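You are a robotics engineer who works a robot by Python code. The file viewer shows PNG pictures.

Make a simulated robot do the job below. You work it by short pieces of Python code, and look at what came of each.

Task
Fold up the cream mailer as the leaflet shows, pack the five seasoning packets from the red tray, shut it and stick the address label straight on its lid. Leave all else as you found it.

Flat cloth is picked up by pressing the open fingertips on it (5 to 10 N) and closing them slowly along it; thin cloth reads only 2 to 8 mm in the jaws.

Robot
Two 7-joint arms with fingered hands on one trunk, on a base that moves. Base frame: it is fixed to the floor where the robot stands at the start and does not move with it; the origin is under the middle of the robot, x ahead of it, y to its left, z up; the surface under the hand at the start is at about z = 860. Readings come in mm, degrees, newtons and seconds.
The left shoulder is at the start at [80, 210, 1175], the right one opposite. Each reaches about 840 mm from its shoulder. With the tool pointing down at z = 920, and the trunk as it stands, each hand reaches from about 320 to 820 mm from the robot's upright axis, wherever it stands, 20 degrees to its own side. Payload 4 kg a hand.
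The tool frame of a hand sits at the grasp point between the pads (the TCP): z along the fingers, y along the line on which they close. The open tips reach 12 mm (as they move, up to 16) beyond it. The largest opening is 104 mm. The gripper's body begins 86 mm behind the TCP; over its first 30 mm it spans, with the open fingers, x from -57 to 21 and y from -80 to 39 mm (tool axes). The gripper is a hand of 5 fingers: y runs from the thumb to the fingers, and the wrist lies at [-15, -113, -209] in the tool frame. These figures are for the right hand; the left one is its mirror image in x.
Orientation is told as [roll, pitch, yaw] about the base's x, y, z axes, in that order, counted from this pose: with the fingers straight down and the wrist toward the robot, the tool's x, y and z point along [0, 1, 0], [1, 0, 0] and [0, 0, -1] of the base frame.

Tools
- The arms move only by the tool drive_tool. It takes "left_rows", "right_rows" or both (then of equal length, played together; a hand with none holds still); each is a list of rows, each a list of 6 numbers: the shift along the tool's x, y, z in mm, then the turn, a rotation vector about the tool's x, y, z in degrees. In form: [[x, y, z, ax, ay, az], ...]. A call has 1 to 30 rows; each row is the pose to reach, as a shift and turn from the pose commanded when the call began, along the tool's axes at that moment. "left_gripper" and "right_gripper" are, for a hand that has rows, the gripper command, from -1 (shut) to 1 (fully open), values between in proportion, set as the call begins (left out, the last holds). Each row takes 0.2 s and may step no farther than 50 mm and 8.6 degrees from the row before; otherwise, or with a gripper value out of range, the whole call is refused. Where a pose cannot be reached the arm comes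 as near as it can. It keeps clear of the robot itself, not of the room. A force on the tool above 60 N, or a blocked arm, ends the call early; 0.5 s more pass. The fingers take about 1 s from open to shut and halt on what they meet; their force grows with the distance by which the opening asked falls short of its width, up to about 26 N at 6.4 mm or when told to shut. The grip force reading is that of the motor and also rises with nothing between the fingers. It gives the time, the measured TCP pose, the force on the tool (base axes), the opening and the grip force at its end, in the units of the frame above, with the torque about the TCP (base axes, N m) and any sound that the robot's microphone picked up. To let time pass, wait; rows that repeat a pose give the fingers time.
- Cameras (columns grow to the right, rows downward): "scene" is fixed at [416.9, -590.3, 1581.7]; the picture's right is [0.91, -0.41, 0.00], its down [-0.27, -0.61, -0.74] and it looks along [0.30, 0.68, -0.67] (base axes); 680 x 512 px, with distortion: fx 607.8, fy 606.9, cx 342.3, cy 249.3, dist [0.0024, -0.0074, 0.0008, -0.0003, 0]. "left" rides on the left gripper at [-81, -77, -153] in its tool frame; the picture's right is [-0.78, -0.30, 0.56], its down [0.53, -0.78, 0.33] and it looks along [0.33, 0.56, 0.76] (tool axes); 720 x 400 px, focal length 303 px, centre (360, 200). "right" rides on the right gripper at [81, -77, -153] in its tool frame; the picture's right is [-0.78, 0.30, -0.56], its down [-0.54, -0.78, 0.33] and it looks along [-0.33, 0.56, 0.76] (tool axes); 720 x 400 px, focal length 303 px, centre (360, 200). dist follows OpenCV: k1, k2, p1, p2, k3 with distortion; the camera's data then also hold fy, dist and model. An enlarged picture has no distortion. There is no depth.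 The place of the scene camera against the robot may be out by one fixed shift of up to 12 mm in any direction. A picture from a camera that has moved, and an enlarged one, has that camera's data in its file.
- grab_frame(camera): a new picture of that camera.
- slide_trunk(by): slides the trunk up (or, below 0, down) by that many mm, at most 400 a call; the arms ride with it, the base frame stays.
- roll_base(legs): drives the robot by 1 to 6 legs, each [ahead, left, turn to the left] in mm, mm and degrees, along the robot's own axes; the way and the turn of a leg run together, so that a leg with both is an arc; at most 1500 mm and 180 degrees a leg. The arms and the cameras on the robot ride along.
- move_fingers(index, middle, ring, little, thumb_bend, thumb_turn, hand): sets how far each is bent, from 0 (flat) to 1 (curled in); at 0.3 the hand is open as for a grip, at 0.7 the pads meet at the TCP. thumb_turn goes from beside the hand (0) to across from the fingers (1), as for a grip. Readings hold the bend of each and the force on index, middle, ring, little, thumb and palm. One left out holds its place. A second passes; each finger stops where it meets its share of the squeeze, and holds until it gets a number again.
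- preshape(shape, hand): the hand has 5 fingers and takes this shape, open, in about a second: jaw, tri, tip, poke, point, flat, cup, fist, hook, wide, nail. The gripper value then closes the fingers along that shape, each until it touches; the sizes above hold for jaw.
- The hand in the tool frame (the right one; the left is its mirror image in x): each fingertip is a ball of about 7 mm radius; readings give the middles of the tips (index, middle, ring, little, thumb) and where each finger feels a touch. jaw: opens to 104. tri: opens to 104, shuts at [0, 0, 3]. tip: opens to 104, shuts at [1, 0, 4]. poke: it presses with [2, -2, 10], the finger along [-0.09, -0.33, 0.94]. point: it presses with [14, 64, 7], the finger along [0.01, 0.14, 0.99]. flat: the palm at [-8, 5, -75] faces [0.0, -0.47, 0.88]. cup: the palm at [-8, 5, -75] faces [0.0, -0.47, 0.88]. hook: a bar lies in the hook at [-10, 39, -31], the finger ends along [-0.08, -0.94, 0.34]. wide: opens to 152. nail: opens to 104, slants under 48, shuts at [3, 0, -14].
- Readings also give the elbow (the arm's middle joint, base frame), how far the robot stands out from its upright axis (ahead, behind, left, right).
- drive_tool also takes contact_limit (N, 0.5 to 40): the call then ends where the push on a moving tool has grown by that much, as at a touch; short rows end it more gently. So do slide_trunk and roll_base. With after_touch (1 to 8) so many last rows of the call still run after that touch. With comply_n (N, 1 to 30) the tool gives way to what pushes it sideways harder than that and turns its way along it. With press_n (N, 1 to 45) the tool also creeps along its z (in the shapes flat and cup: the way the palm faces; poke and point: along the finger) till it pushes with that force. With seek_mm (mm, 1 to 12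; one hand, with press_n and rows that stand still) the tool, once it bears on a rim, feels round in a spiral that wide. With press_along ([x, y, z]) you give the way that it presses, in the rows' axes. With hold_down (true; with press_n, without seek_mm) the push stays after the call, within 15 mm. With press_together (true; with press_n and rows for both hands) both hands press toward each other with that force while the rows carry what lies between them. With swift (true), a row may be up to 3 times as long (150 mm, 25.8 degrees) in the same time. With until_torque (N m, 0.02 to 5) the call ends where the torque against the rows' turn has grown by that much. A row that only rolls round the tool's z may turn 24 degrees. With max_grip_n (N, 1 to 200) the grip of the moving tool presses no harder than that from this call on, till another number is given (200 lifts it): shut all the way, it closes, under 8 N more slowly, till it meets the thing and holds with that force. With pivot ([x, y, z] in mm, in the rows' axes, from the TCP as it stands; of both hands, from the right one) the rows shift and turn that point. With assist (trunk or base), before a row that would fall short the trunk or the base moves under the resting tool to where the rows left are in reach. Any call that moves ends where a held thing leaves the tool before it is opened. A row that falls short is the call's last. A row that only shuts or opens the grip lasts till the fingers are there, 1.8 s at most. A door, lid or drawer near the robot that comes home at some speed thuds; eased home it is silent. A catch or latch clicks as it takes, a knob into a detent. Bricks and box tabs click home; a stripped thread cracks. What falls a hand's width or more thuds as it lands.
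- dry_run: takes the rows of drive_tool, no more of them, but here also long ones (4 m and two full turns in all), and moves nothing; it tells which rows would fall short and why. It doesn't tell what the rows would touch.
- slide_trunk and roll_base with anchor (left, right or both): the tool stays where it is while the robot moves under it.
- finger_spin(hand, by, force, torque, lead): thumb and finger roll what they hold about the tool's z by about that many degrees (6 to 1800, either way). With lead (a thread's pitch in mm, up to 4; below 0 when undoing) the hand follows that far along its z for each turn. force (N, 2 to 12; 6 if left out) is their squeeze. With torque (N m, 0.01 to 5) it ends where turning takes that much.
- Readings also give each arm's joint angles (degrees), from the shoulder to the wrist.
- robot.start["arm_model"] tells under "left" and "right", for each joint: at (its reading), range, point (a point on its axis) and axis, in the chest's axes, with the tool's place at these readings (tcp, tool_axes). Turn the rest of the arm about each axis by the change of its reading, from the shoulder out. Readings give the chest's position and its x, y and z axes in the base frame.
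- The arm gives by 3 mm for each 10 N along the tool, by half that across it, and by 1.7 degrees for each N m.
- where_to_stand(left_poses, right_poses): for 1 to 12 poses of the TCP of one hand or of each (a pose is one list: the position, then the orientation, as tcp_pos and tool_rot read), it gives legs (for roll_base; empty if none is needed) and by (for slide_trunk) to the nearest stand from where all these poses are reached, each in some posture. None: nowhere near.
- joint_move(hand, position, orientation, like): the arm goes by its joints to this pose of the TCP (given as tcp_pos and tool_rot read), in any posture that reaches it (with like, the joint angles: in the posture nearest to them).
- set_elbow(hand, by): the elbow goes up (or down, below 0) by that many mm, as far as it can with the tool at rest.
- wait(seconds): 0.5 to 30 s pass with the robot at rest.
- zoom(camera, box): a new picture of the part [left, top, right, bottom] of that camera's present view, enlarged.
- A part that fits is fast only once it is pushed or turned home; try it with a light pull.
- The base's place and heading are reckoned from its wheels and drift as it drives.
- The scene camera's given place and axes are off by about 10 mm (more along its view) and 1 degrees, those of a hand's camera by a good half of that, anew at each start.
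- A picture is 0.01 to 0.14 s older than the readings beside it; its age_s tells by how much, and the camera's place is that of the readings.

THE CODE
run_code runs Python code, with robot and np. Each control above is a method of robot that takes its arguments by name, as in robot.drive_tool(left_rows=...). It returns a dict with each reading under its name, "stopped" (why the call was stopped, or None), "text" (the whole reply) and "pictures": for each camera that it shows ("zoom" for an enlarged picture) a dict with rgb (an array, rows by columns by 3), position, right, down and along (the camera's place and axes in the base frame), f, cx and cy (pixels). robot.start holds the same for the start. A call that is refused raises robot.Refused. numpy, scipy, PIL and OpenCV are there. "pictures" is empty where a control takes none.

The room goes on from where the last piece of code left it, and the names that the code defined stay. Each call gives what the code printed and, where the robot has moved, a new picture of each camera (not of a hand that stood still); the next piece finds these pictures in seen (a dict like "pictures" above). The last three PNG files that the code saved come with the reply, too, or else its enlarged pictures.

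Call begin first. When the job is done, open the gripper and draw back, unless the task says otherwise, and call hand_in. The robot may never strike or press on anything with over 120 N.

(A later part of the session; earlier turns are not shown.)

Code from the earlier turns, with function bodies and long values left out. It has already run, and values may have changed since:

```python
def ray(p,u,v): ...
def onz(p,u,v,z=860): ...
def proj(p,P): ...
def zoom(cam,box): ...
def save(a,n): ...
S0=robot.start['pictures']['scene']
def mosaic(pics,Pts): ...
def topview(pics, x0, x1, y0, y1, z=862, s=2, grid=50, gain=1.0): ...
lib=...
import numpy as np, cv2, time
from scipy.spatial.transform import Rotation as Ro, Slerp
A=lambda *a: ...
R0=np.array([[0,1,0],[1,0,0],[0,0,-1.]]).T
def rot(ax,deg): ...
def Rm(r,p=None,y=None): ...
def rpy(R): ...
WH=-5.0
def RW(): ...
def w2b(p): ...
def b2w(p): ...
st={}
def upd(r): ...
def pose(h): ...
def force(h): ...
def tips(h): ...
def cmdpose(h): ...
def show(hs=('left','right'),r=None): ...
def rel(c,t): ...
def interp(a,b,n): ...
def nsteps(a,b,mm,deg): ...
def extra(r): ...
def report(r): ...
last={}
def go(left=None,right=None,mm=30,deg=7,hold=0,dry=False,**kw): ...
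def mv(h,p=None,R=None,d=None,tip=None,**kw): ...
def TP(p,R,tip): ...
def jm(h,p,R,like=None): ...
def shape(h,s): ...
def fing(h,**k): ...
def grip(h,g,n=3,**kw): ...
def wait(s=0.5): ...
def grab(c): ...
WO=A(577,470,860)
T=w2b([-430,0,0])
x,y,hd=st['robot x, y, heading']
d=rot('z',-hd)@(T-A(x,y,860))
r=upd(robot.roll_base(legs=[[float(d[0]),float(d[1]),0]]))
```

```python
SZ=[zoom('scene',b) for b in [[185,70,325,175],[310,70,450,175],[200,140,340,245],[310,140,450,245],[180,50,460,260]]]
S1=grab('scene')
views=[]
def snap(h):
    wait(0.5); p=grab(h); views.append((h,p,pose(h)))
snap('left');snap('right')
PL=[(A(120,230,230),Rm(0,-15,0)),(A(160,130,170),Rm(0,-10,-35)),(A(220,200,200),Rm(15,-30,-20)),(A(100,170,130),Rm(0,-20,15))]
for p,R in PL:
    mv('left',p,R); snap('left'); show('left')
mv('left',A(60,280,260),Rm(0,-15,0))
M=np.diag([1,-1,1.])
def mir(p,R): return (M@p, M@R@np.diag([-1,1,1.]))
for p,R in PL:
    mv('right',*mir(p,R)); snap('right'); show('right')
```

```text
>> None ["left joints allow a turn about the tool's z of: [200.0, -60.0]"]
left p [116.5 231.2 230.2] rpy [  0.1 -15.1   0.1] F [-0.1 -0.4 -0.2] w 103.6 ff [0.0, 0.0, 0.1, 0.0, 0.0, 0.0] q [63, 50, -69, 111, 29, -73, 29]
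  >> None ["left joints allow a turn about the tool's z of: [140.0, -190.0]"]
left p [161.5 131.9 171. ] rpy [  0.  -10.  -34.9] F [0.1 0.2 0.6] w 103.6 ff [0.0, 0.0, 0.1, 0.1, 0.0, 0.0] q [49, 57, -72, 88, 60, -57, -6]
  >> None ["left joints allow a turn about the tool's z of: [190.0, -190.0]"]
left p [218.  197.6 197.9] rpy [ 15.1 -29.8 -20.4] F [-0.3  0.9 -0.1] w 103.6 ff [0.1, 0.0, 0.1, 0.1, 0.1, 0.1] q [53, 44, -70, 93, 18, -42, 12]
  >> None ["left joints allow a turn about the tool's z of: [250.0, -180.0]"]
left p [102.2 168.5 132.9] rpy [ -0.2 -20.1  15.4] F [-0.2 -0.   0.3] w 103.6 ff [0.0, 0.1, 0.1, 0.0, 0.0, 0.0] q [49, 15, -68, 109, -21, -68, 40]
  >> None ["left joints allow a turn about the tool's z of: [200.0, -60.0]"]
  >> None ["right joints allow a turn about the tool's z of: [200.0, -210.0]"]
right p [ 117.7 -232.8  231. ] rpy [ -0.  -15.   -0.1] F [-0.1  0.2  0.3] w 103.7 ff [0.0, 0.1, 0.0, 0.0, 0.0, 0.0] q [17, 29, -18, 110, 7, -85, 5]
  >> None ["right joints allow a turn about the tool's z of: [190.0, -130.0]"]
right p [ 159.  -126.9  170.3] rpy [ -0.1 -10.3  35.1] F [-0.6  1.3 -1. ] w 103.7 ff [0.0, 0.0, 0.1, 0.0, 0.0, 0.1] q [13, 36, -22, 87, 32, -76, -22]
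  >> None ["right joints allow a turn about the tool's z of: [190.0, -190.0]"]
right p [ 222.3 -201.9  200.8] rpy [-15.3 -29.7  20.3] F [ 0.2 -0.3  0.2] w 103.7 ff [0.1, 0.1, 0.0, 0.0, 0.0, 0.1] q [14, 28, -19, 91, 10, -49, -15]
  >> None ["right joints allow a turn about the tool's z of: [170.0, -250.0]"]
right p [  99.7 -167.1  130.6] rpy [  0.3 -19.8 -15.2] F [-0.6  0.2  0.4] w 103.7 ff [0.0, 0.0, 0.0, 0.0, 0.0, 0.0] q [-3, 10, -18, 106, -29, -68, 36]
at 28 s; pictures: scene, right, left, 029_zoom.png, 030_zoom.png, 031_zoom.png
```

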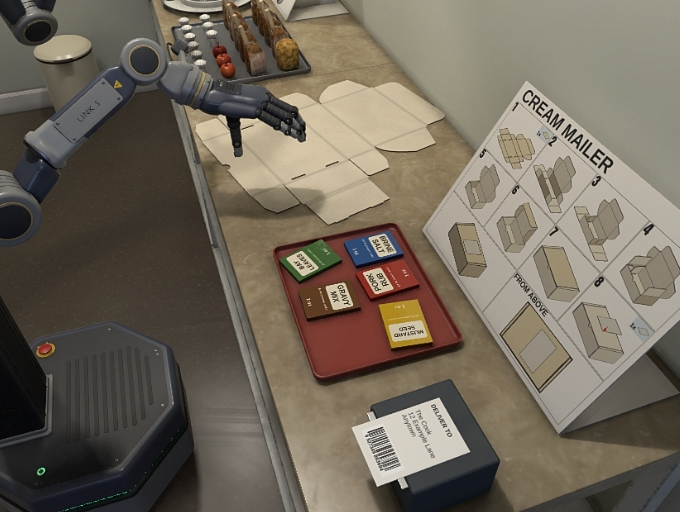

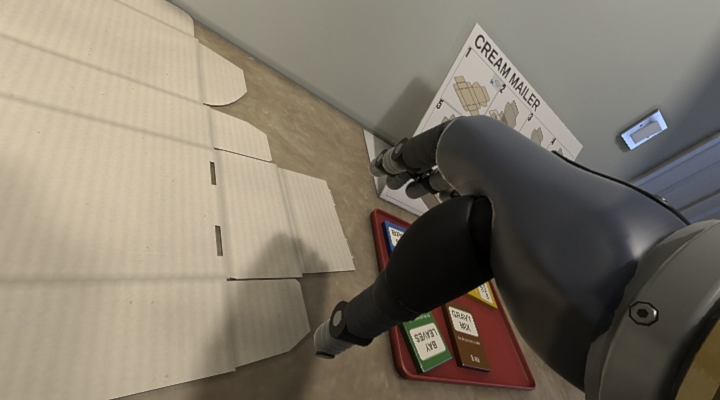

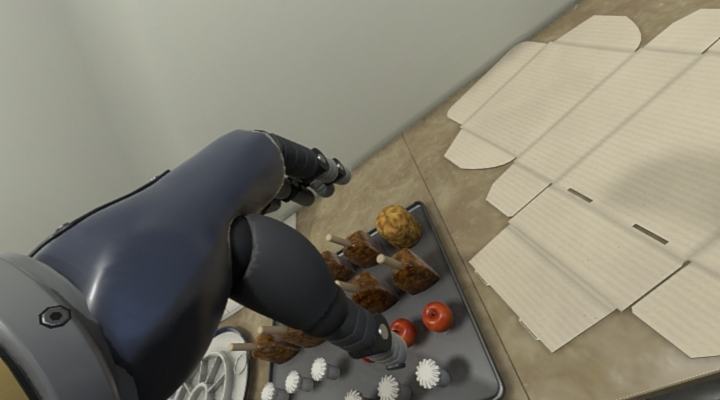

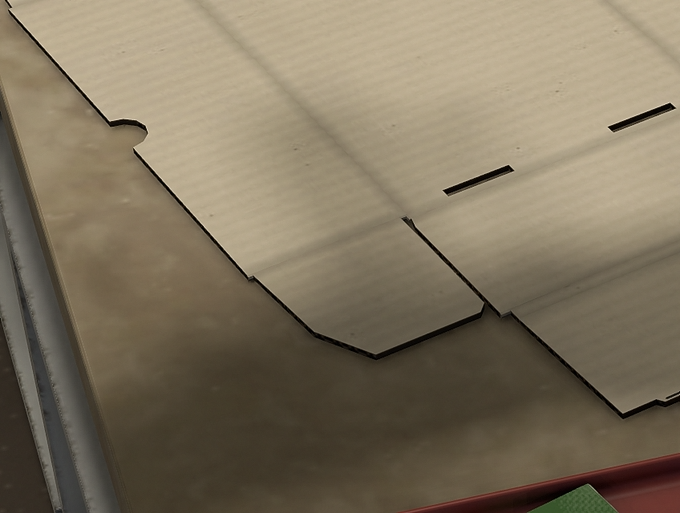

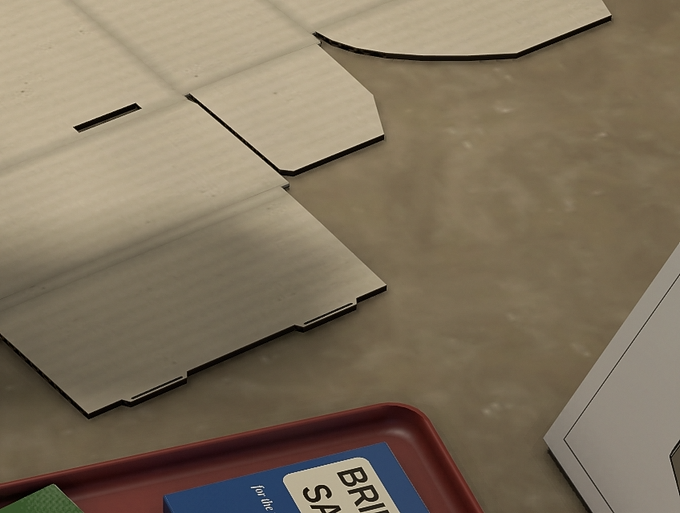

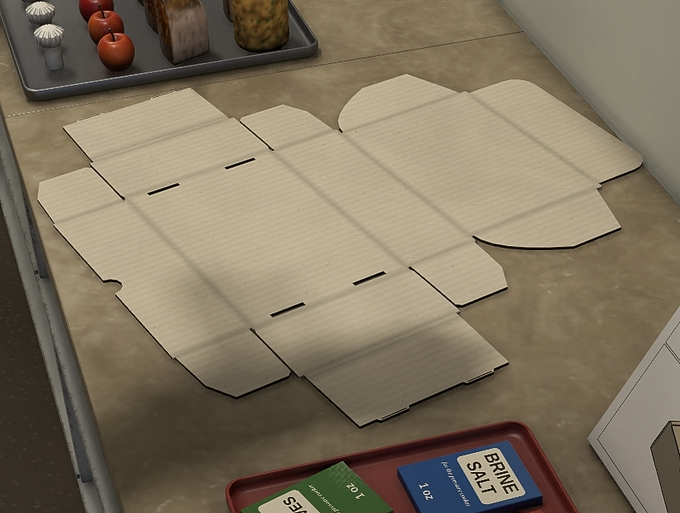

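```python
lib2=r'''
CAL={c:np.zeros(6) for c in ('scene','left','right')}
def cam(p,c,cal=None):
    """picture dict corrected and expressed in the W frame"""
    k=(CAL if cal is None else cal)[c]
    Rc=np.stack([p['right'],p['down'],p['along']],1); U,_,Vt=np.linalg.svd(Rc); Rc=U@Vt
    pos=np.array(p['position'])+Rc@k[:3]; Rc=RW().T@Rc@Ro.from_rotvec(np.radians(k[3:])).as_matrix()
    q=dict(p); q.update(position=b2w(pos),right=Rc[:,0],down=Rc[:,1],along=Rc[:,2]); return q
def G(c): return cam(grab(c),c)
def Z(c,box): return cam(zoom(c,box),c)
def ZP(c,P,half=60):
    p=G(c); u,v=proj(p,P); h,w=p['rgb'].shape[:2]; hh=half*h/w
    u=min(max(u,half),w-half); v=min(max(v,hh),h-hh)
    return Z(c,[u-half,v-hh,u+half,v+hh])
def tri(obs):
    Am=np.zeros((3,3));b=np.zeros(3)
    for p,(u,v) in obs:
        d=ray(p,u,v);d/=np.linalg.norm(d);Mx=np.eye(3)-np.outer(d,d);Am+=Mx;b+=Mx@p['position']
    return np.linalg.solve(Am,b)
'''
open('lib2.py','w').write(lib2); exec(lib2)
X0,X1,Y0,Y1=-30,600,-340,340
ref=topview([cam(p,'scene') for p in [S1,SZ[4]]+SZ[:4]],X0,X1,Y0,Y1,z=3,s=2,grid=0)
g=cv2.GaussianBlur(cv2.cvtColor(ref,cv2.COLOR_RGB2GRAY),(0,0),2)
save(topview([cam(p,'scene') for p in [S1,SZ[4]]+SZ[:4]],X0,X1,Y0,Y1,z=3,s=2,grid=50),'a.png')
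```

```text
at 28 s; pictures: a.png
```

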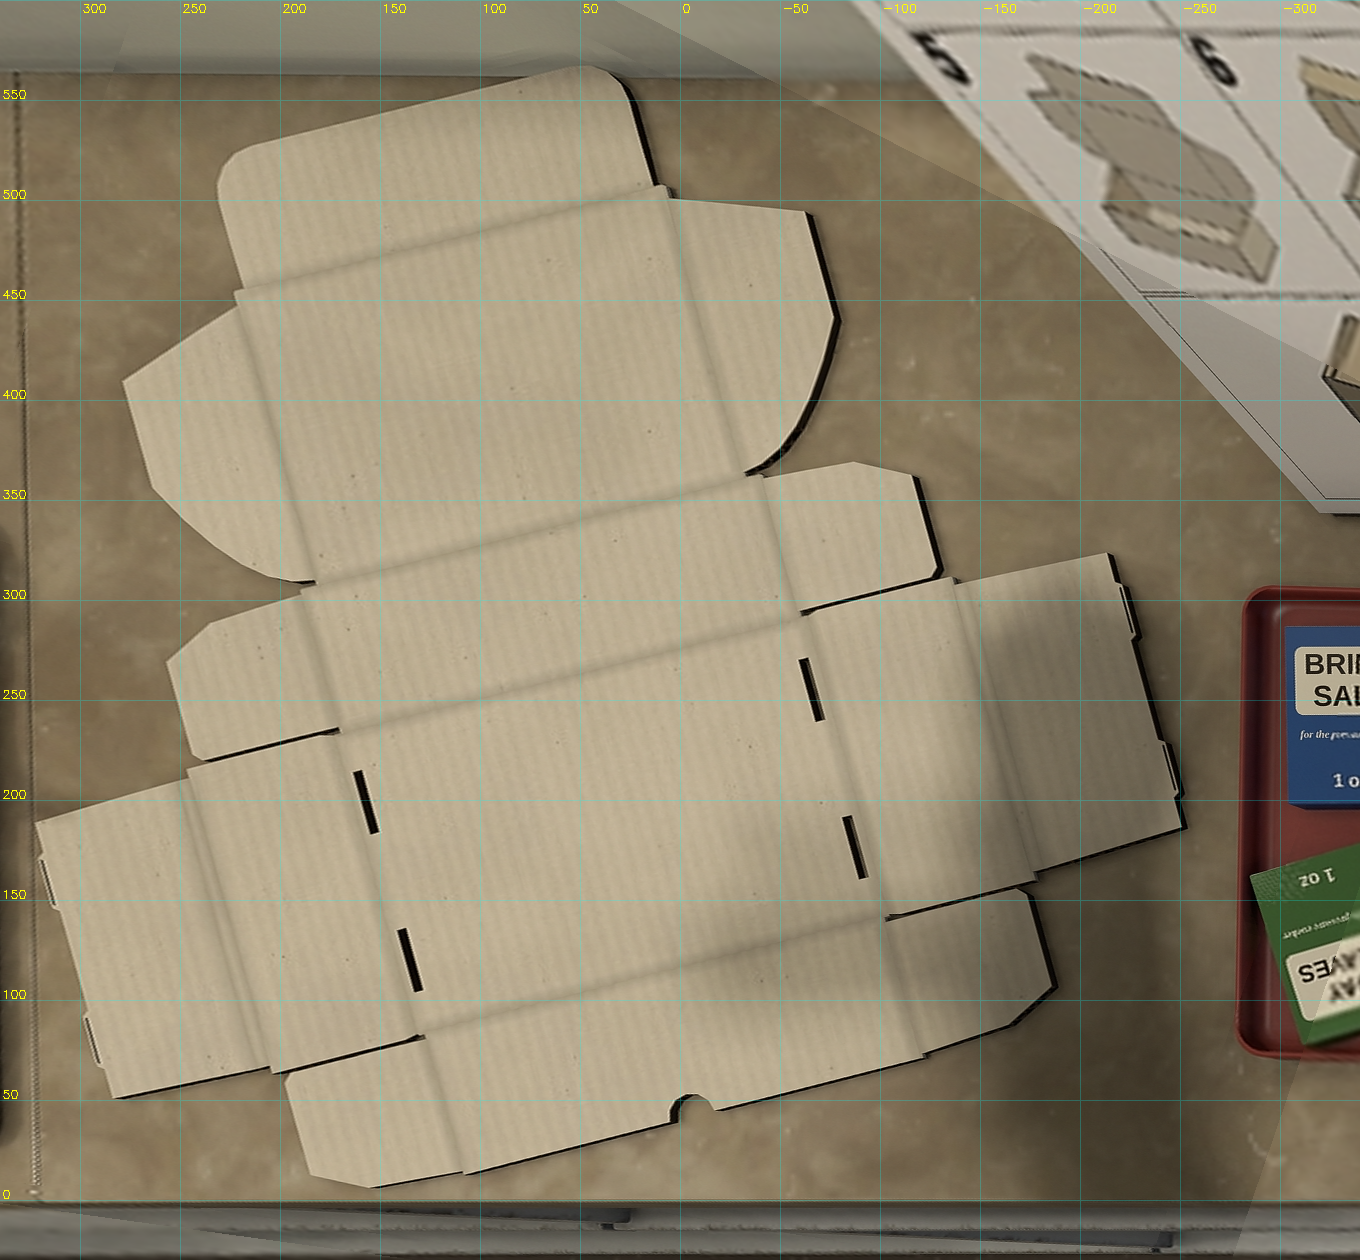

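```python
from scipy.optimize import least_squares
fp=[(366,802),(410,960),(811,689),(855,847),(690,1100),(113,1097),(37,823),(1107,554),(1181,826),(123,381),(806,212),(167,662),(912,476),(1051,987),(312,1175),(240,293),(660,188),(230,160),(610,72),(305,588),(750,473),(195,762),(280,1074),(945,577),(1028,885),(420,1038),(890,917),(335,732),(805,612)]
FP=np.array([[X1-v/2,Y1-u/2,3] for u,v in fp])
def patch(p,P,half,s=2):
    a,b=np.meshgrid(np.arange(-half*s,half*s+1)/s,np.arange(-half*s,half*s+1)/s)
    Pts=np.stack([P[0]-b,P[1]-a,np.full_like(a,P[2])],-1); uv=proj(p,Pts).astype(np.float32)
    h,w=p['rgb'].shape[:2]
    ok=(uv[...,0]>0)&(uv[...,0]<w-1)&(uv[...,1]>0)&(uv[...,1]<h-1)
    return cv2.remap(cv2.cvtColor(p['rgb'],cv2.COLOR_RGB2GRAY).astype(np.float32),uv[...,0],uv[...,1],cv2.INTER_CUBIC,borderMode=cv2.BORDER_REPLICATE),ok
def prep(a,half=18):
    a=np.log(np.maximum(a,5)); a=np.maximum(a,cv2.GaussianBlur(a,(0,0),25)-0.25); a=cv2.GaussianBlur(a,(0,0),1.5); return a-cv2.GaussianBlur(a,(0,0),14)
SP=SZ[4]
uvS=proj(cam(SP,'scene'),FP)
def match(FP,rad):
    obs=[]
    for i,P in enumerate(FP):
        t,_=patch(cam(SP,'scene'),P,40); t=prep(t)[44:-44,44:-44]
        for j,(h,p,_) in enumerate(views):
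            q=cam(p,h); im,ok=patch(q,P,18+rad+10); im=prep(im)[20:-20,20:-20]; ok=ok[20:-20,20:-20]
            r=cv2.matchTemplate(im,t,cv2.TM_CCOEFF_NORMED); _,mx,_,(u,v)=cv2.minMaxLoc(r)
            if mx>0.8 and ok[v:v+73,u:u+73].all() and 0<u<r.shape[1]-1 and 0<v<r.shape[0]-1:
                obs.append((i,j,proj(q,P+A(-(v-rad*2)/2,-(u-rad*2)/2,0))))
    return obs
ZT=3.
def unpack(x): return {'scene':x[:6],'left':x[6:12],'right':x[12:18]},x[18]
def fpts(cal,z):
    s=cam(SP,'scene',cal); return np.array([onz(s,u,v,z) for u,v in uvS])
def res(x):
    cal,z=unpack(x); F=fpts(cal,z); cs=[cam(p,h,cal) for h,p,_ in views]
    e=[(proj(cs[j],F[i])-uv) for i,j,uv in obs]
    return np.concatenate([np.ravel(e),x[:3]/12,x[3:6]/1.2,x[6:9]/5,x[9:12]/.6,x[12:15]/5,x[15:18]/.6,[(z-3)/3]])
x=np.zeros(19);x[18]=3
for rad in (35,10):
    obs=match(FP,rad); s=least_squares(res,x,loss='soft_l1'); x=s.x; cal,ZT=unpack(x); CAL.update(cal); FP=fpts(cal,ZT)
    e=s.fun[:2*len(obs)]; print(len(obs),np.median(abs(e)),np.round(x,2).tolist())
print([sum(o[1]==j for o in obs) for j in range(len(views))])
print(FP[:5])
```

```text
65 0.3280822492788005 [-4.89, 0.35, 18.2, -0.81, -0.22, 0.14, 0.28, 3.76, 1.32, -0.34, -0.07, 0.25, -5.14, 8.82, -0.43, -0.14, 0.62, 0.02, 2.06]
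142 0.25081025580911387 [-2.4, 1.23, 13.71, -0.76, -0.29, 0.03, 2.07, 2.36, 0.35, -0.65, -0.21, -0.14, -3.19, 8.3, -1.3, -0.05, 0.53, -0.09, 2.8]
[21, 16, 14, 17, 10, 13, 14, 15, 9, 13]
[[ 180.9  116.1    2.8]
 [ 105.    96.     2.8]
 [ 237.   -95.6    2.8]
 [ 160.9 -116.     2.8]
 [  38.1  -36.4    2.8]]
at 28 s; pictures: none, as the robot has not moved
```

```python
for rad in (6,):
    obs=match(FP,rad); s=least_squares(res,x,loss='soft_l1'); x=s.x; cal,ZT=unpack(x); CAL.update(cal); FP=fpts(cal,ZT)
    e=s.fun[:2*len(obs)]; print(len(obs),np.median(abs(e)),np.round(x,2).tolist())
print(FP[:5])
def marktips(p,hs=('left','right')):
    im=p['rgb'].copy()
    for h in hs:
        for t in tips(h):
            u,v=proj(p,t); dist=(t-p['position'])@p['along']
            if dist>10 and abs(u)<5000 and abs(v)<5000: cv2.circle(im,(int(u),int(v)),int(7*p['f']/dist),(0,255,0),1,cv2.LINE_AA)
    return im
p=ZP('scene',pose('right')[0]+A(0,0,20),70); save(marktips(p),'a.png')
FK={}
for b in [0,0.15,0.3,0.45,0.6,0.7,0.85,1.0]:
    r=fing('right',index=b,middle=b,ring=b,little=b,thumb_bend=0.0,thumb_turn=0.0 if b>0.5 else 1.0)
    FK[b]=np.array(st['right_fingertips']); print(b,st['right_bend'],st['right_fingertips'])
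    if b==0: save(marktips(ZP('scene',pose('right')[0]+A(0,0,50),90)),'b.png')
r=fing('right',index=0.0); print(st['right_bend'],st['right_fingertips'])
save(marktips(ZP('scene',pose('right')[0]+A(0,0,50),90)),'c.png')
```

```text
143 0.2646061456743709 [-2.52, 0.66, 14.74, -0.77, -0.29, 0.03, 2.02, 2.17, 0.36, -0.67, -0.21, -0.15, -3.34, 8.42, -1.13, -0.04, 0.53, -0.06, 3.02]
[[ 180.8  116.1    3. ]
 [ 105.    96.1    3. ]
 [ 236.9  -95.4    3. ]
 [ 160.9 -115.7    3. ]
 [  38.2  -36.2    3. ]]
0 [0.21, 0.07, 0.0, 0.21, 0.13, 0.95] [[9.1, 71.6, -2.1], [-9.9, 96.7, -11.7], [-31.8, 96.4, -23.1], [-49.1, 61.2, -22.8], [1.2, -73.9, -3.6]]
0.15 [0.15, 0.15, 0.15, 0.16, 0.04, 0.94] [[7.6, 79.2, -8.4], [-9.8, 83.8, -4.8], [-29.4, 81.5, -9.1], [-48.0, 67.1, -26.9], [3.1, -77.8, -6.1]]
0.3 [0.3, 0.3, 0.3, 0.31, 0.04, 0.94] [[5.9, 58.0, 2.7], [-12.1, 59.3, 4.4], [-27.9, 60.7, 1.2], [-43.0, 56.4, -19.5], [3.1, -77.8, -6.1]]
0.45 [0.4, 0.45, 0.45, 0.44, 0.04, 0.94] [[6.9, 45.1, 5.5], [-10.8, 39.5, 3.8], [-27.0, 40.6, 0.4], [-43.7, 42.2, -12.0], [3.1, -77.8, -6.1]]
0.6 [0.6, 0.6, 0.6, 0.46, 0.04, 0.61] [[6.6, 20.4, 3.3], [-10.8, 19.8, 4.6], [-26.4, 19.7, 1.5], [-46.7, 38.3, -11.8], [56.9, -75.1, -21.5]]
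0.7 [0.69, 0.7, 0.7, 0.54, 0.0, 0.31] [[6.1, 7.6, 3.5], [-10.9, 7.4, 3.5], [-28.4, 6.7, -0.3], [-48.5, 24.0, -7.4], [94.2, -62.3, -55.2]]
0.85 [0.77, 0.81, 0.81, 0.71, 0.0, 0.02] [[5.5, -7.4, -6.7], [-10.4, -13.3, -17.7], [-25.0, -14.0, -20.5], [-40.6, 5.6, -10.8], [106.8, -46.5, -89.7]]
1.0 [0.85, 0.92, 0.93, 0.8, 0.0, 0.02] [[4.7, -16.6, -25.2], [-10.0, -17.4, -43.6], [-22.9, -21.6, -49.3], [-32.2, -14.4, -24.2], [106.8, -46.5, -89.7]]
[0.59, 1.0, 1.0, 0.86, 0.0, 0.02] [[7.1, 22.3, 2.8], [-10.0, -7.5, -57.4], [-24.8, -10.2, -62.2], [-27.5, -18.0, -35.6], [106.8, -46.5, -89.7]]
at 39 s; pictures: scene, right, a.png, b.png, c.png
```

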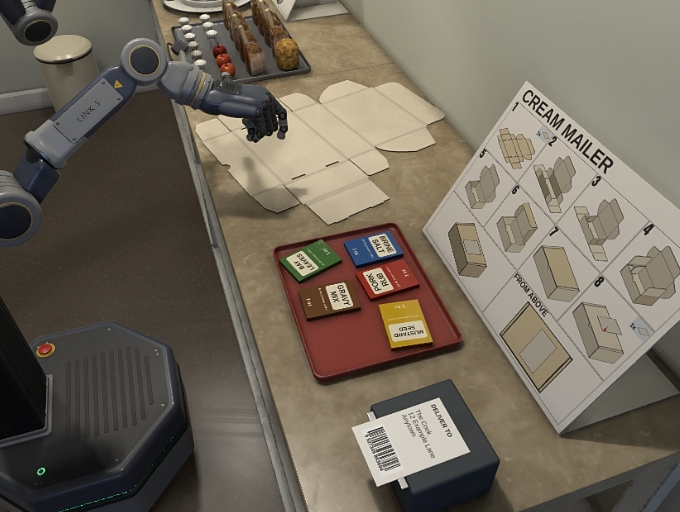

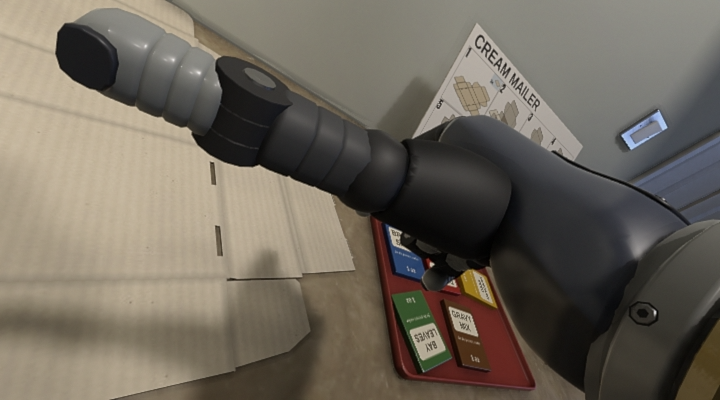

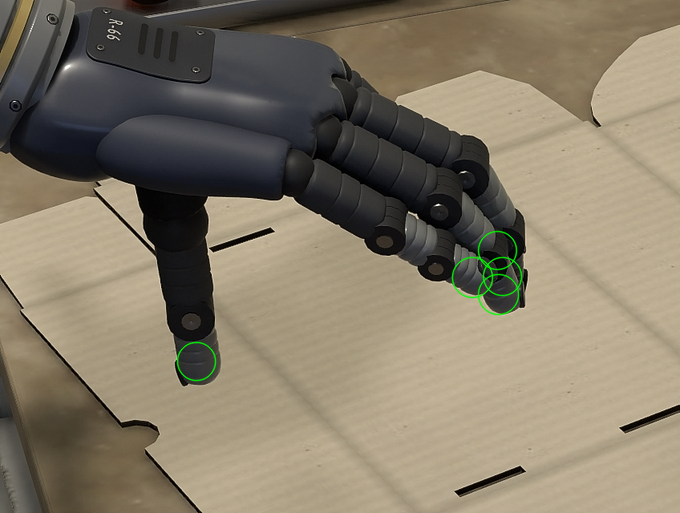

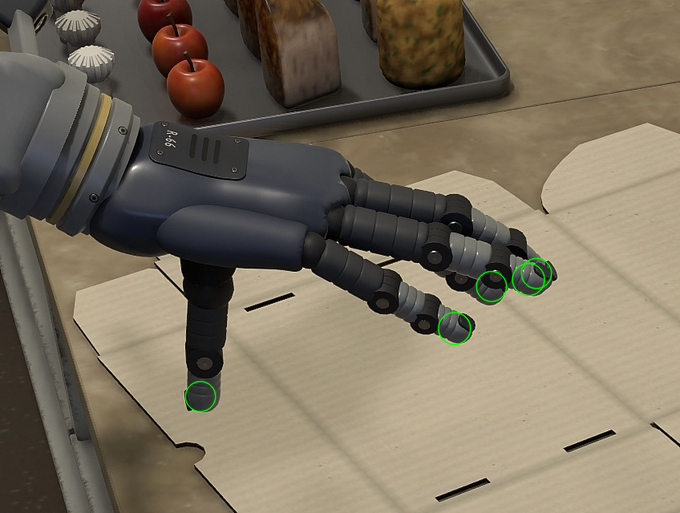

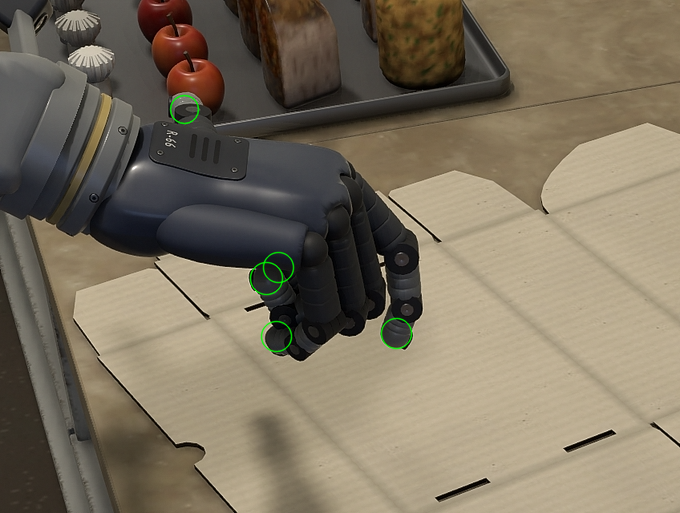

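```python
def extra(r):
    out=[]
    for l in r['text'].split('\n'):
        k=l.split(':')[0]
        if k.startswith('left_') or k.startswith('right_') or 'joints allow a turn' in k or k in('time_s','trunk travel left (down, up)','robot x, y, heading','stands out','chest position','chest axes') or l.startswith('at ') or not l.strip(): continue
        out.append(l)
    return out
def tile(ims,cols=2,sc=1.0):
    ims=[cv2.resize(i,None,fx=sc,fy=sc,interpolation=cv2.INTER_AREA) for i in ims]
    h=max(i.shape[0] for i in ims);w=max(i.shape[1] for i in ims);rows=(len(ims)+cols-1)//cols
    o=np.zeros((h*rows,w*cols,3),np.uint8)
    for k,i in enumerate(ims): o[k//cols*h:k//cols*h+i.shape[0],k%cols*w:k%cols*w+i.shape[1]]=i
    return o
ims=[]
wait(3); print('idx',st['right_bend'],st['right_fingertips']); ims.append(ZP('scene',pose('right')[0]+A(0,0,50),80)['rgb'])
for s in ['point','poke','flat','nail']:
    shape('right',s); wait(1.5); print(s,st['right_bend'],st['right_fingertips']); ims.append(ZP('scene',pose('right')[0]+A(0,0,50),80)['rgb'])
grip('right',-0.5,n=6); print('nail30',st['right_width'],st['right_bend'],st['right_fingertips']); ims.append(ZP('scene',pose('right')[0]+A(0,0,20),55)['rgb'])
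save(tile(ims,3,0.7),'a.png')
# blank frame from slots
c=FP[:4].mean(0); ey=(FP[0]+FP[1]-FP[2]-FP[3]); ey/=np.linalg.norm(ey); BY=np.degrees(np.arctan2(-ey[0],ey[1])); print(c,BY)
def boxview(pics,c,yaw,x0,x1,y0,y1,z=3,s=2,grid=20):
    Rb=rot('z',yaw); qs=[]
    for p in pics:
        q=dict(p); q['position']=(p['position']-A(c[0],c[1],0))@Rb
        for k in('right','down','along'): q[k]=p[k]@Rb
        qs.append(q)
    return topview(qs,x0,x1,y0,y1,z=z,s=s,grid=grid)
save(boxview([cam(p,'scene') for p in [S1,SZ[4]]+SZ[:4]],c,BY,-170,390,-300,300,s=2.4),'b.png')
```

```text
idx [0.0, 1.0, 1.0, 0.98, 0.0, 0.02] [[12.0, 98.1, -26.7], [-10.0, -7.5, -57.4], [-24.8, -10.2, -62.2], [-33.9, -11.5, -64.0], [106.8, -46.5, -89.7]]
point [0.29, 1.0, 1.0, 1.0, 0.99, 0.87] [[13.3, 63.1, 0.2], [-10.2, -7.0, -57.6], [-25.4, -9.8, -63.0], [-36.5, -10.1, -66.8], [18.2, 30.9, -26.5]]
poke [0.71, 0.93, 0.95, 0.96, 1.0, 1.0] [[1.7, 0.1, 2.7], [-9.2, -3.8, -46.9], [-24.9, -6.4, -54.8], [-37.2, -8.1, -62.4], [5.9, -2.8, -41.8]]
flat [0.01, 0.0, 0.0, 0.0, 0.7, 0.0] [[11.1, 93.0, -21.0], [-11.6, 105.8, -18.8], [-33.0, 98.1, -24.2], [-55.2, 76.2, -35.9], [40.5, 56.9, -47.8]]
nail [0.3, 0.93, 0.95, 0.96, 0.3, 0.97] [[-0.3, 57.9, 1.2], [-8.9, -4.1, -47.3], [-24.6, -6.5, -54.9], [-35.7, -7.8, -61.8], [0.0, -60.4, 2.4]]
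nail30 26.0 [0.71, 0.93, 0.95, 0.96, 0.5, 1.0] [[3.2, 20.2, -13.7], [-8.9, -4.1, -47.3], [-24.6, -6.5, -54.9], [-36.6, -7.5, -62.1], [3.0, -20.7, -15.2]]
[170.9   0.3   3. ] 14.814045910724015
at 56 s; pictures: scene, right, a.png, b.png
```

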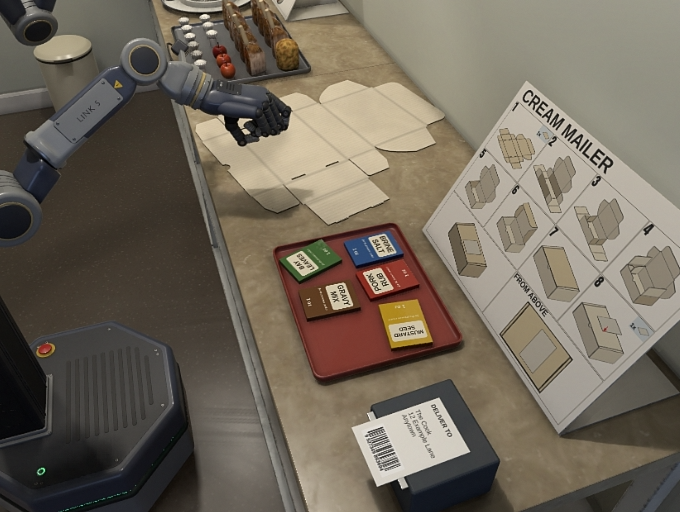

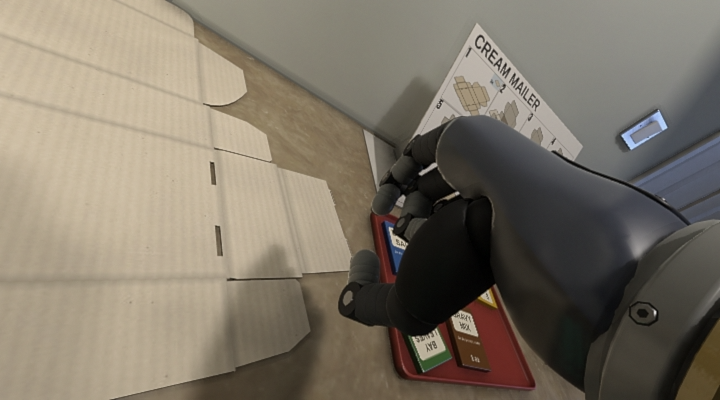

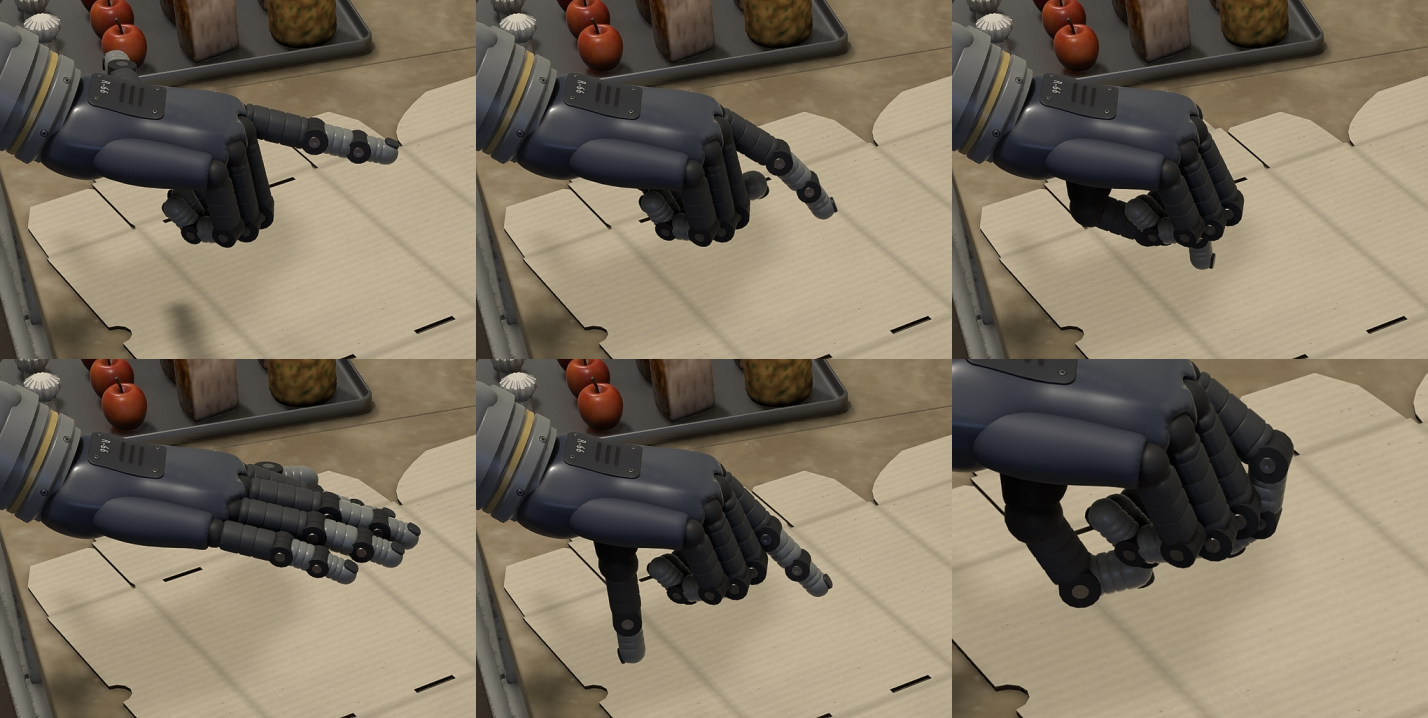

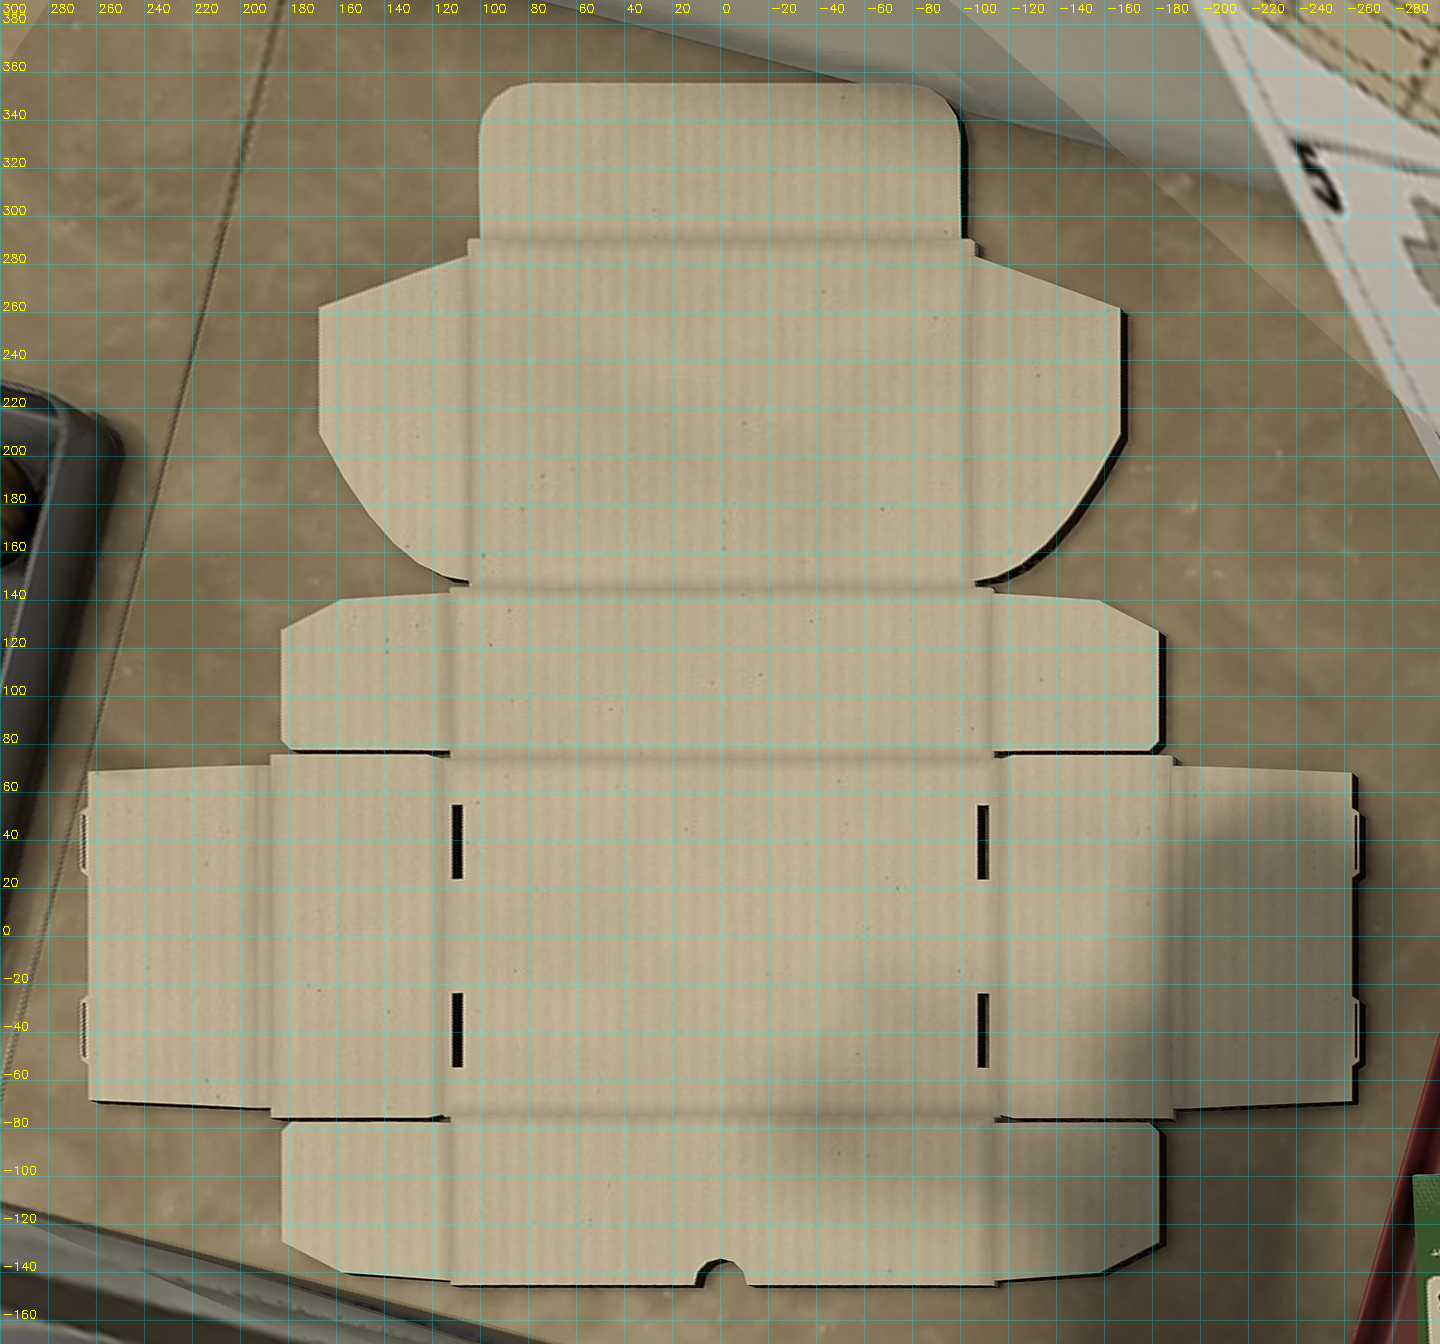

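```python
lib3=r'''
TH=3.0
def mirp(P): return [(x,-y) for x,y in P]
ear=[(77.5,112.5),(77.5,179),(81,183),(127,183),(140,158),(143,112.5)]
dust=[(148,105),(150,115),(155,125),(163,136),(175,147),(190,157),(209,167),(262,167),(283,105)]
side=[(-75.5,116.5),(-75.5,187.5),(75.5,187.5),(75.5,116.5)]
brg=[(-71,187.5),(-71,194.5),(71,194.5),(71,187.5)]
inn=[(-71,194.5),(-68.5,263),(-53,263),(-52,266.5),(-26,266.5),(-25,263),(25,263),(26,266.5),(52,266.5),(53,263),(68.5,263),(71,194.5)]
fear=[(-x,y) for x,y in ear]
# name: parent, hinge point, outward direction, polygon
PAN={'base':(None,None,None,[(-75,-116.5),(-75,116.5),(75,116.5),(75,-116.5)]),
'F':('base',(-75,0),(-1,0),[(-75,-112.5),(-145.5,-112.5),(-145.5,-11),(-138,-8),(-134.5,0),(-138,8),(-145.5,11),(-145.5,112.5),(-75,112.5)]),
'B':('base',(75,0),(1,0),[(75,-112.5),(145.5,-112.5),(145.5,112.5),(75,112.5)]),
'L':('B',(145.5,0),(1,0),[(145.5,-105),(290,-105),(290,105),(145.5,105)]),
'T':('L',(290,0),(1,0),[(290,-100.5),(335,-100.5),(349,-94),(355.5,-80),(355.5,80),(349,94),(335,100.5),(290,100.5)])}
for s_,n_ in((1,'l'),(-1,'r')):
    m_=(lambda P:P) if s_>0 else mirp
    PAN['FE'+n_]=('F',(0,112.5*s_),(0,s_),m_(fear)); PAN['BE'+n_]=('B',(0,112.5*s_),(0,s_),m_(ear))
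    PAN['D'+n_]=('L',(0,105*s_),(0,s_),m_(dust)); PAN['S'+n_]=('base',(0,116.5*s_),(0,s_),m_(side))
    PAN['R'+n_]=('S'+n_,(0,187.5*s_),(0,s_),m_(brg)); PAN['I'+n_]=('R'+n_,(0,194.5*s_),(0,s_),m_(inn))
BX={k:0. for k in PAN if k!='base'}; BX.update(x=170.9,y=0.3,yaw=14.8,z=0.,pitch=0.,roll=0.)
def frame(n,b=None):
    b=BX if b is None else b
    par,hp,od,_=PAN[n]
    if par is None: return rot('z',b['yaw'])@rot('y',b['pitch'])@rot('x',b['roll']),A(b['x'],b['y'],b['z']+TH/2)
    R,t=frame(par,b); h=A(*hp,0); Q=rot(np.cross(A(*od,0),A(0,0,1)),b[n])
    return R@Q, t+R@(h-Q@h)
def pp(n,x,y,z=0,**kw):
    R,t=frame(n,{**BX,**kw}); return R@A(x,y,z)+t
def bp(x,y,z): return rot('z',BX['yaw'])@A(x,y,z)+A(BX['x'],BX['y'],0)
def overlay(p,b=None,names=None,col=(255,0,0),tipsof=()):
    im=np.ascontiguousarray(p['rgb'].copy())
    for n in (names or PAN):
        R,t=frame(n,b); P=np.array([(x,y,0) for x,y in PAN[n][3]])@R.T+t
        P=P+R[:,2]*TH/2*np.sign((p['position']-P[0])@R[:,2])
        P=np.concatenate([np.linspace(P[i],P[(i+1)%len(P)],6) for i in range(len(P))])
        ok=(P-p['position'])@p['along']>20; uv=np.clip(proj(p,P),-1e4,1e4)
        for i in range(len(P)-1):
            if ok[i] and ok[i+1]: cv2.line(im,tuple((uv[i]*16).astype(int).tolist()),tuple((uv[i+1]*16).astype(int).tolist()),col,1,cv2.LINE_AA,4)
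    q=dict(p);q['rgb']=im
    return marktips(q,tipsof)
SG={'left':1,'right':-1}
def tipt(h,i=0): return np.array(st[h+'_fingertips'][i],float)
def HR(h,r=0,p=0,y=0):
    "orientation given for the right hand, mirrored for the left"
    return Rm(r,p,y) if h=='right' else Rm(-r,p,-y)
'''
open('lib3.py','w').write(lib3); exec(lib3)
shape('right','point'); shape('left','point'); wait(1)
print(tipt('left'),tipt('right'))
RL=Rm(0,0,-30+7); RR=Rm(0,0,30+7)
go(left=TP(bp(10,80,40),RL,tipt('left')),right=TP(bp(10,-80,40),RR,tipt('right')))
show(); print(tips('left')[0],tips('right')[0])
save(overlay(Z('scene',[170,40,470,270]),tipsof=('left','right')),'a.png')
```

```text
[-13.   59.4   3. ] [14.4 62.3  0.1]
left p [110.9 115.   41.7] rpy [  0.1   0.2 -23.2] F [1.2 0.5 0.1] w 0.1 ff [0.1, 0.1, 0.0, 0.1, 0.0, 0.0] q [44, 31, -66, 88, 27, -63, 2]
right p [ 160.5 -122.4   39.2] rpy [ 0.   0.2 36.9] F [-0.4 -0.3 -0.5] w 95.9 ff [0.0, 0.1, 0.0, 0.0, 0.1, 0.1] q [8, 33, -20, 69, 28, -66, -29]
[160.4  79.7  38.5] [201.7 -73.5  38.9]
at 62 s; pictures: scene, right, left, a.png
```

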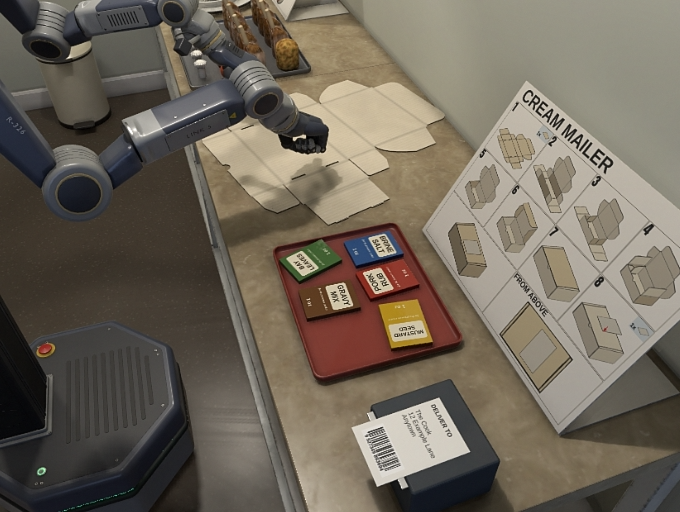

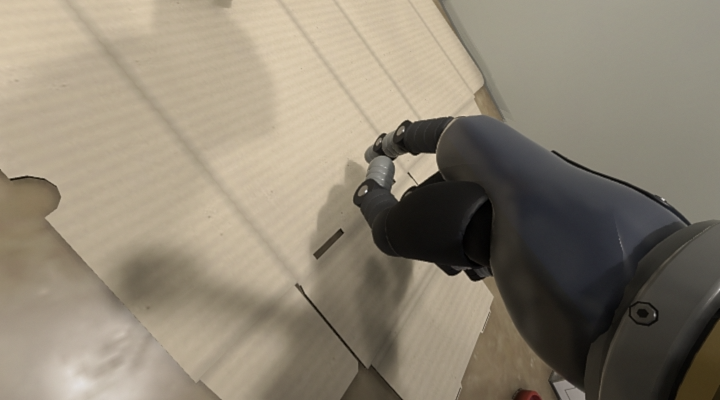

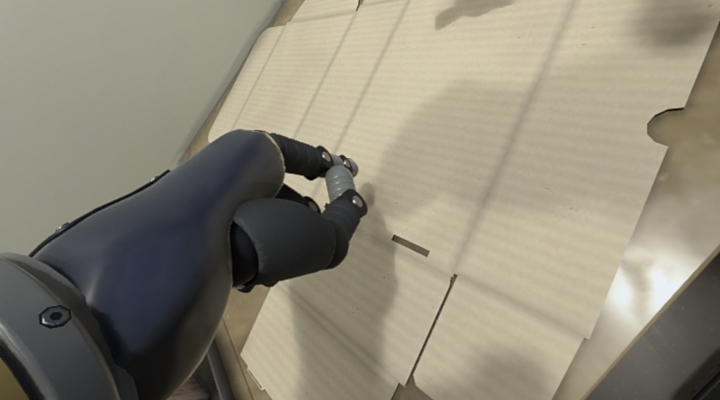

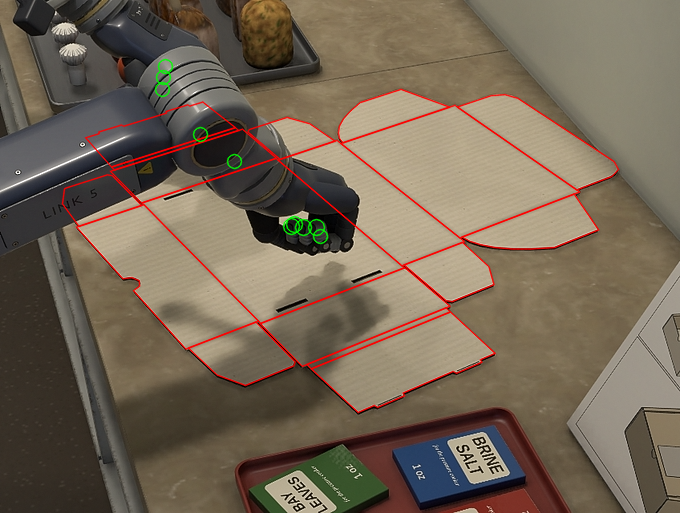

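```python
for h in ('left','right'):
    mv(h,d=[0,0,-20]); r=mv(h,d=[0,0,-18],mm=2,contact_limit=4); wait(.5); show(h); print(tips(h)[0],tipt(h))
```

```text
>> stopped in row 9 (left hand): the force on the tool changed by as much as was asked; the commanded pose now lies on the row's line, as far along as the tool got ["stopped in row 9 (left hand): the force on the tool changed by as much as was asked; the commanded pose now lies on the row's line, as far along as the tool got"]
left p [110.5 111.9  10.4] rpy [  0.1  -0.2 -23.1] F [ 0.3 -0.8  0.9] w 95.9 ff [0.1, 0.0, 0.0, 0.0, 0.0, 0.1] q [45, 28, -68, 84, 26, -57, 0]
[163.9  75.5  10.5] [-12.5  63.4   0.1]
  >> stopped in row 9 (right hand): the force on the tool changed by as much as was asked; the commanded pose now lies on the row's line, as far along as the tool got ["stopped in row 9 (right hand): the force on the tool changed by as much as was asked; the commanded pose now lies on the row's line, as far along as the tool got"]
right p [ 159.  -122.     7.5] rpy [ 0.2  0.1 36.6] F [ 0.7 -0.9  1.5] w 0.2 ff [1.9, 0.0, 0.2, 0.1, 0.0, 0.0] q [8, 31, -20, 64, 28, -61, -31]
[201.3 -73.4   6.7] [13.8 62.9  0.7]
at 69 s; pictures: scene, right, left
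```

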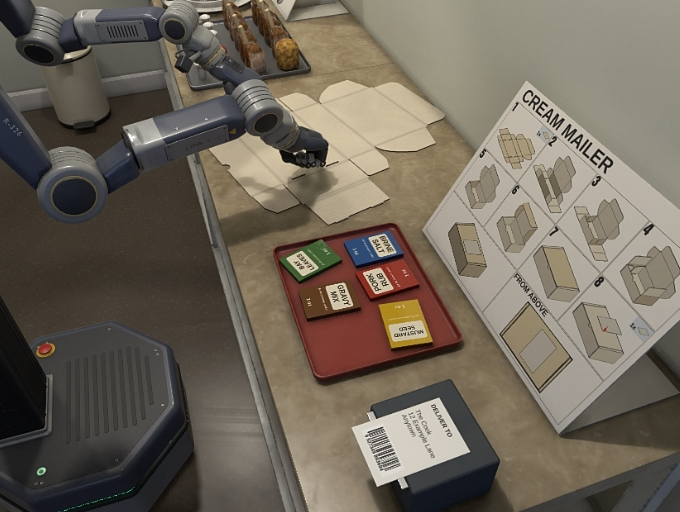

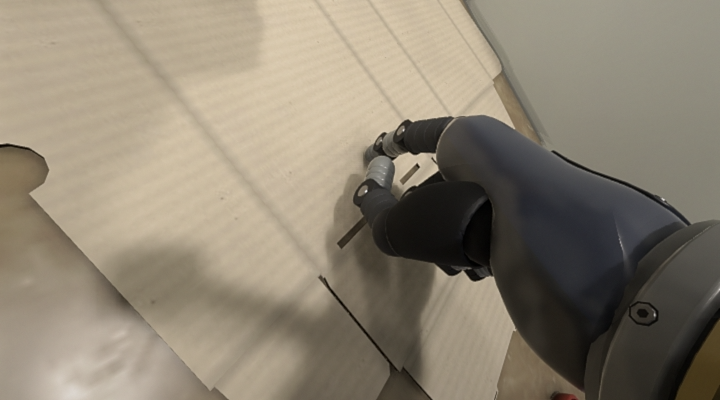

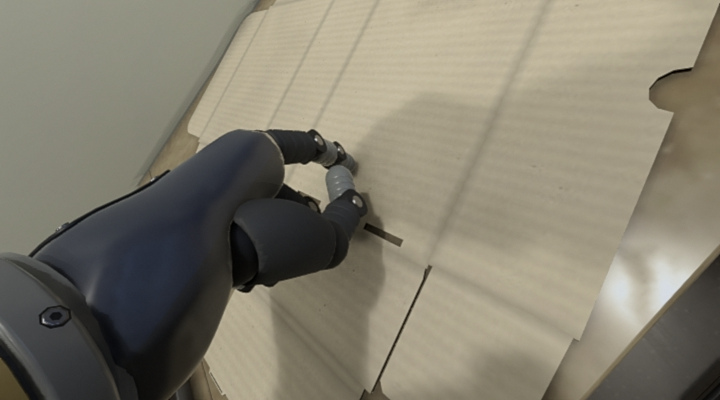

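```python
def report(r):
    e=[l for l in extra(r) if l!=r.get('stopped')]
    if r.get('stopped') or e: print('  >>',(r.get('stopped') or '')[:110],e)
def presstill(h,N,tol=1.0,d=A(0,0,-1),maxit=6,k=0.45):
    for i in range(maxit):
        f=-force(h)@d
        if abs(f-N)<tol: break
        mv(h,d=d*np.clip((N-f)*k,-3,3),hold=2)
    return force(h)
for h in ('left','right'): print(presstill(h,5))
show()
def carry(hs,c0,y0,way,**kw):
    c={h:cmdpose(h) for h in hs}; W={h:[] for h in hs}
    for c1,y1 in way:
        Q=rot('z',y1-y0)
        for h in hs: W[h].append((Q@(c[h][0]-A(*c0,0))+A(*c1,0),Q@c[h][1]))
    return go(**W,**kw)
carry(('left','right'),(171,0),14.8,[((150,-2),13),((125,-5),7),((100,-8),2),((66,-10),0)],mm=8,deg=2,hold=2)
show(); BX.update(x=66,y=-10,yaw=0)
save(overlay(Z('scene',[150,40,450,270]),tipsof=('left','right')),'a.png')
```

```text
[-1.   0.5  4.5]
[-0.7 -1.   4.2]
left p [109.3 111.4   7.4] rpy [ -0.1  -0.9 -23. ] F [ 0.2 -0.4  4.7] w 0.3 ff [4.3, 0.1, 0.0, 0.1, 0.0, 0.0] q [45, 28, -68, 83, 26, -56, 0]
right p [ 160.8 -123.5    6.7] rpy [ 0.2 -0.1 36.8] F [-0.7 -1.   4.2] w 96.2 ff [3.7, 0.0, 0.1, 0.0, 0.1, 0.0] q [7, 31, -20, 64, 29, -61, -31]
left p [ 35.2 115.    7.3] rpy [  0.2  -1.4 -37.5] F [2.2 0.2 5.8] w 0.3 ff [6.0, 0.1, 0.0, 0.1, 0.0, 0.1] q [69, 17, -80, 95, 33, -62, -27]
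right p [  25.  -126.3    8.1] rpy [-0.1 -0.4 22.2] F [-1.   1.3  3.3] w 96.2 ff [3.4, 0.0, 0.1, 0.0, 0.0, 0.1] q [9, 2, -20, 99, 9, -64, -13]
at 78 s; pictures: scene, right, left, a.png
```

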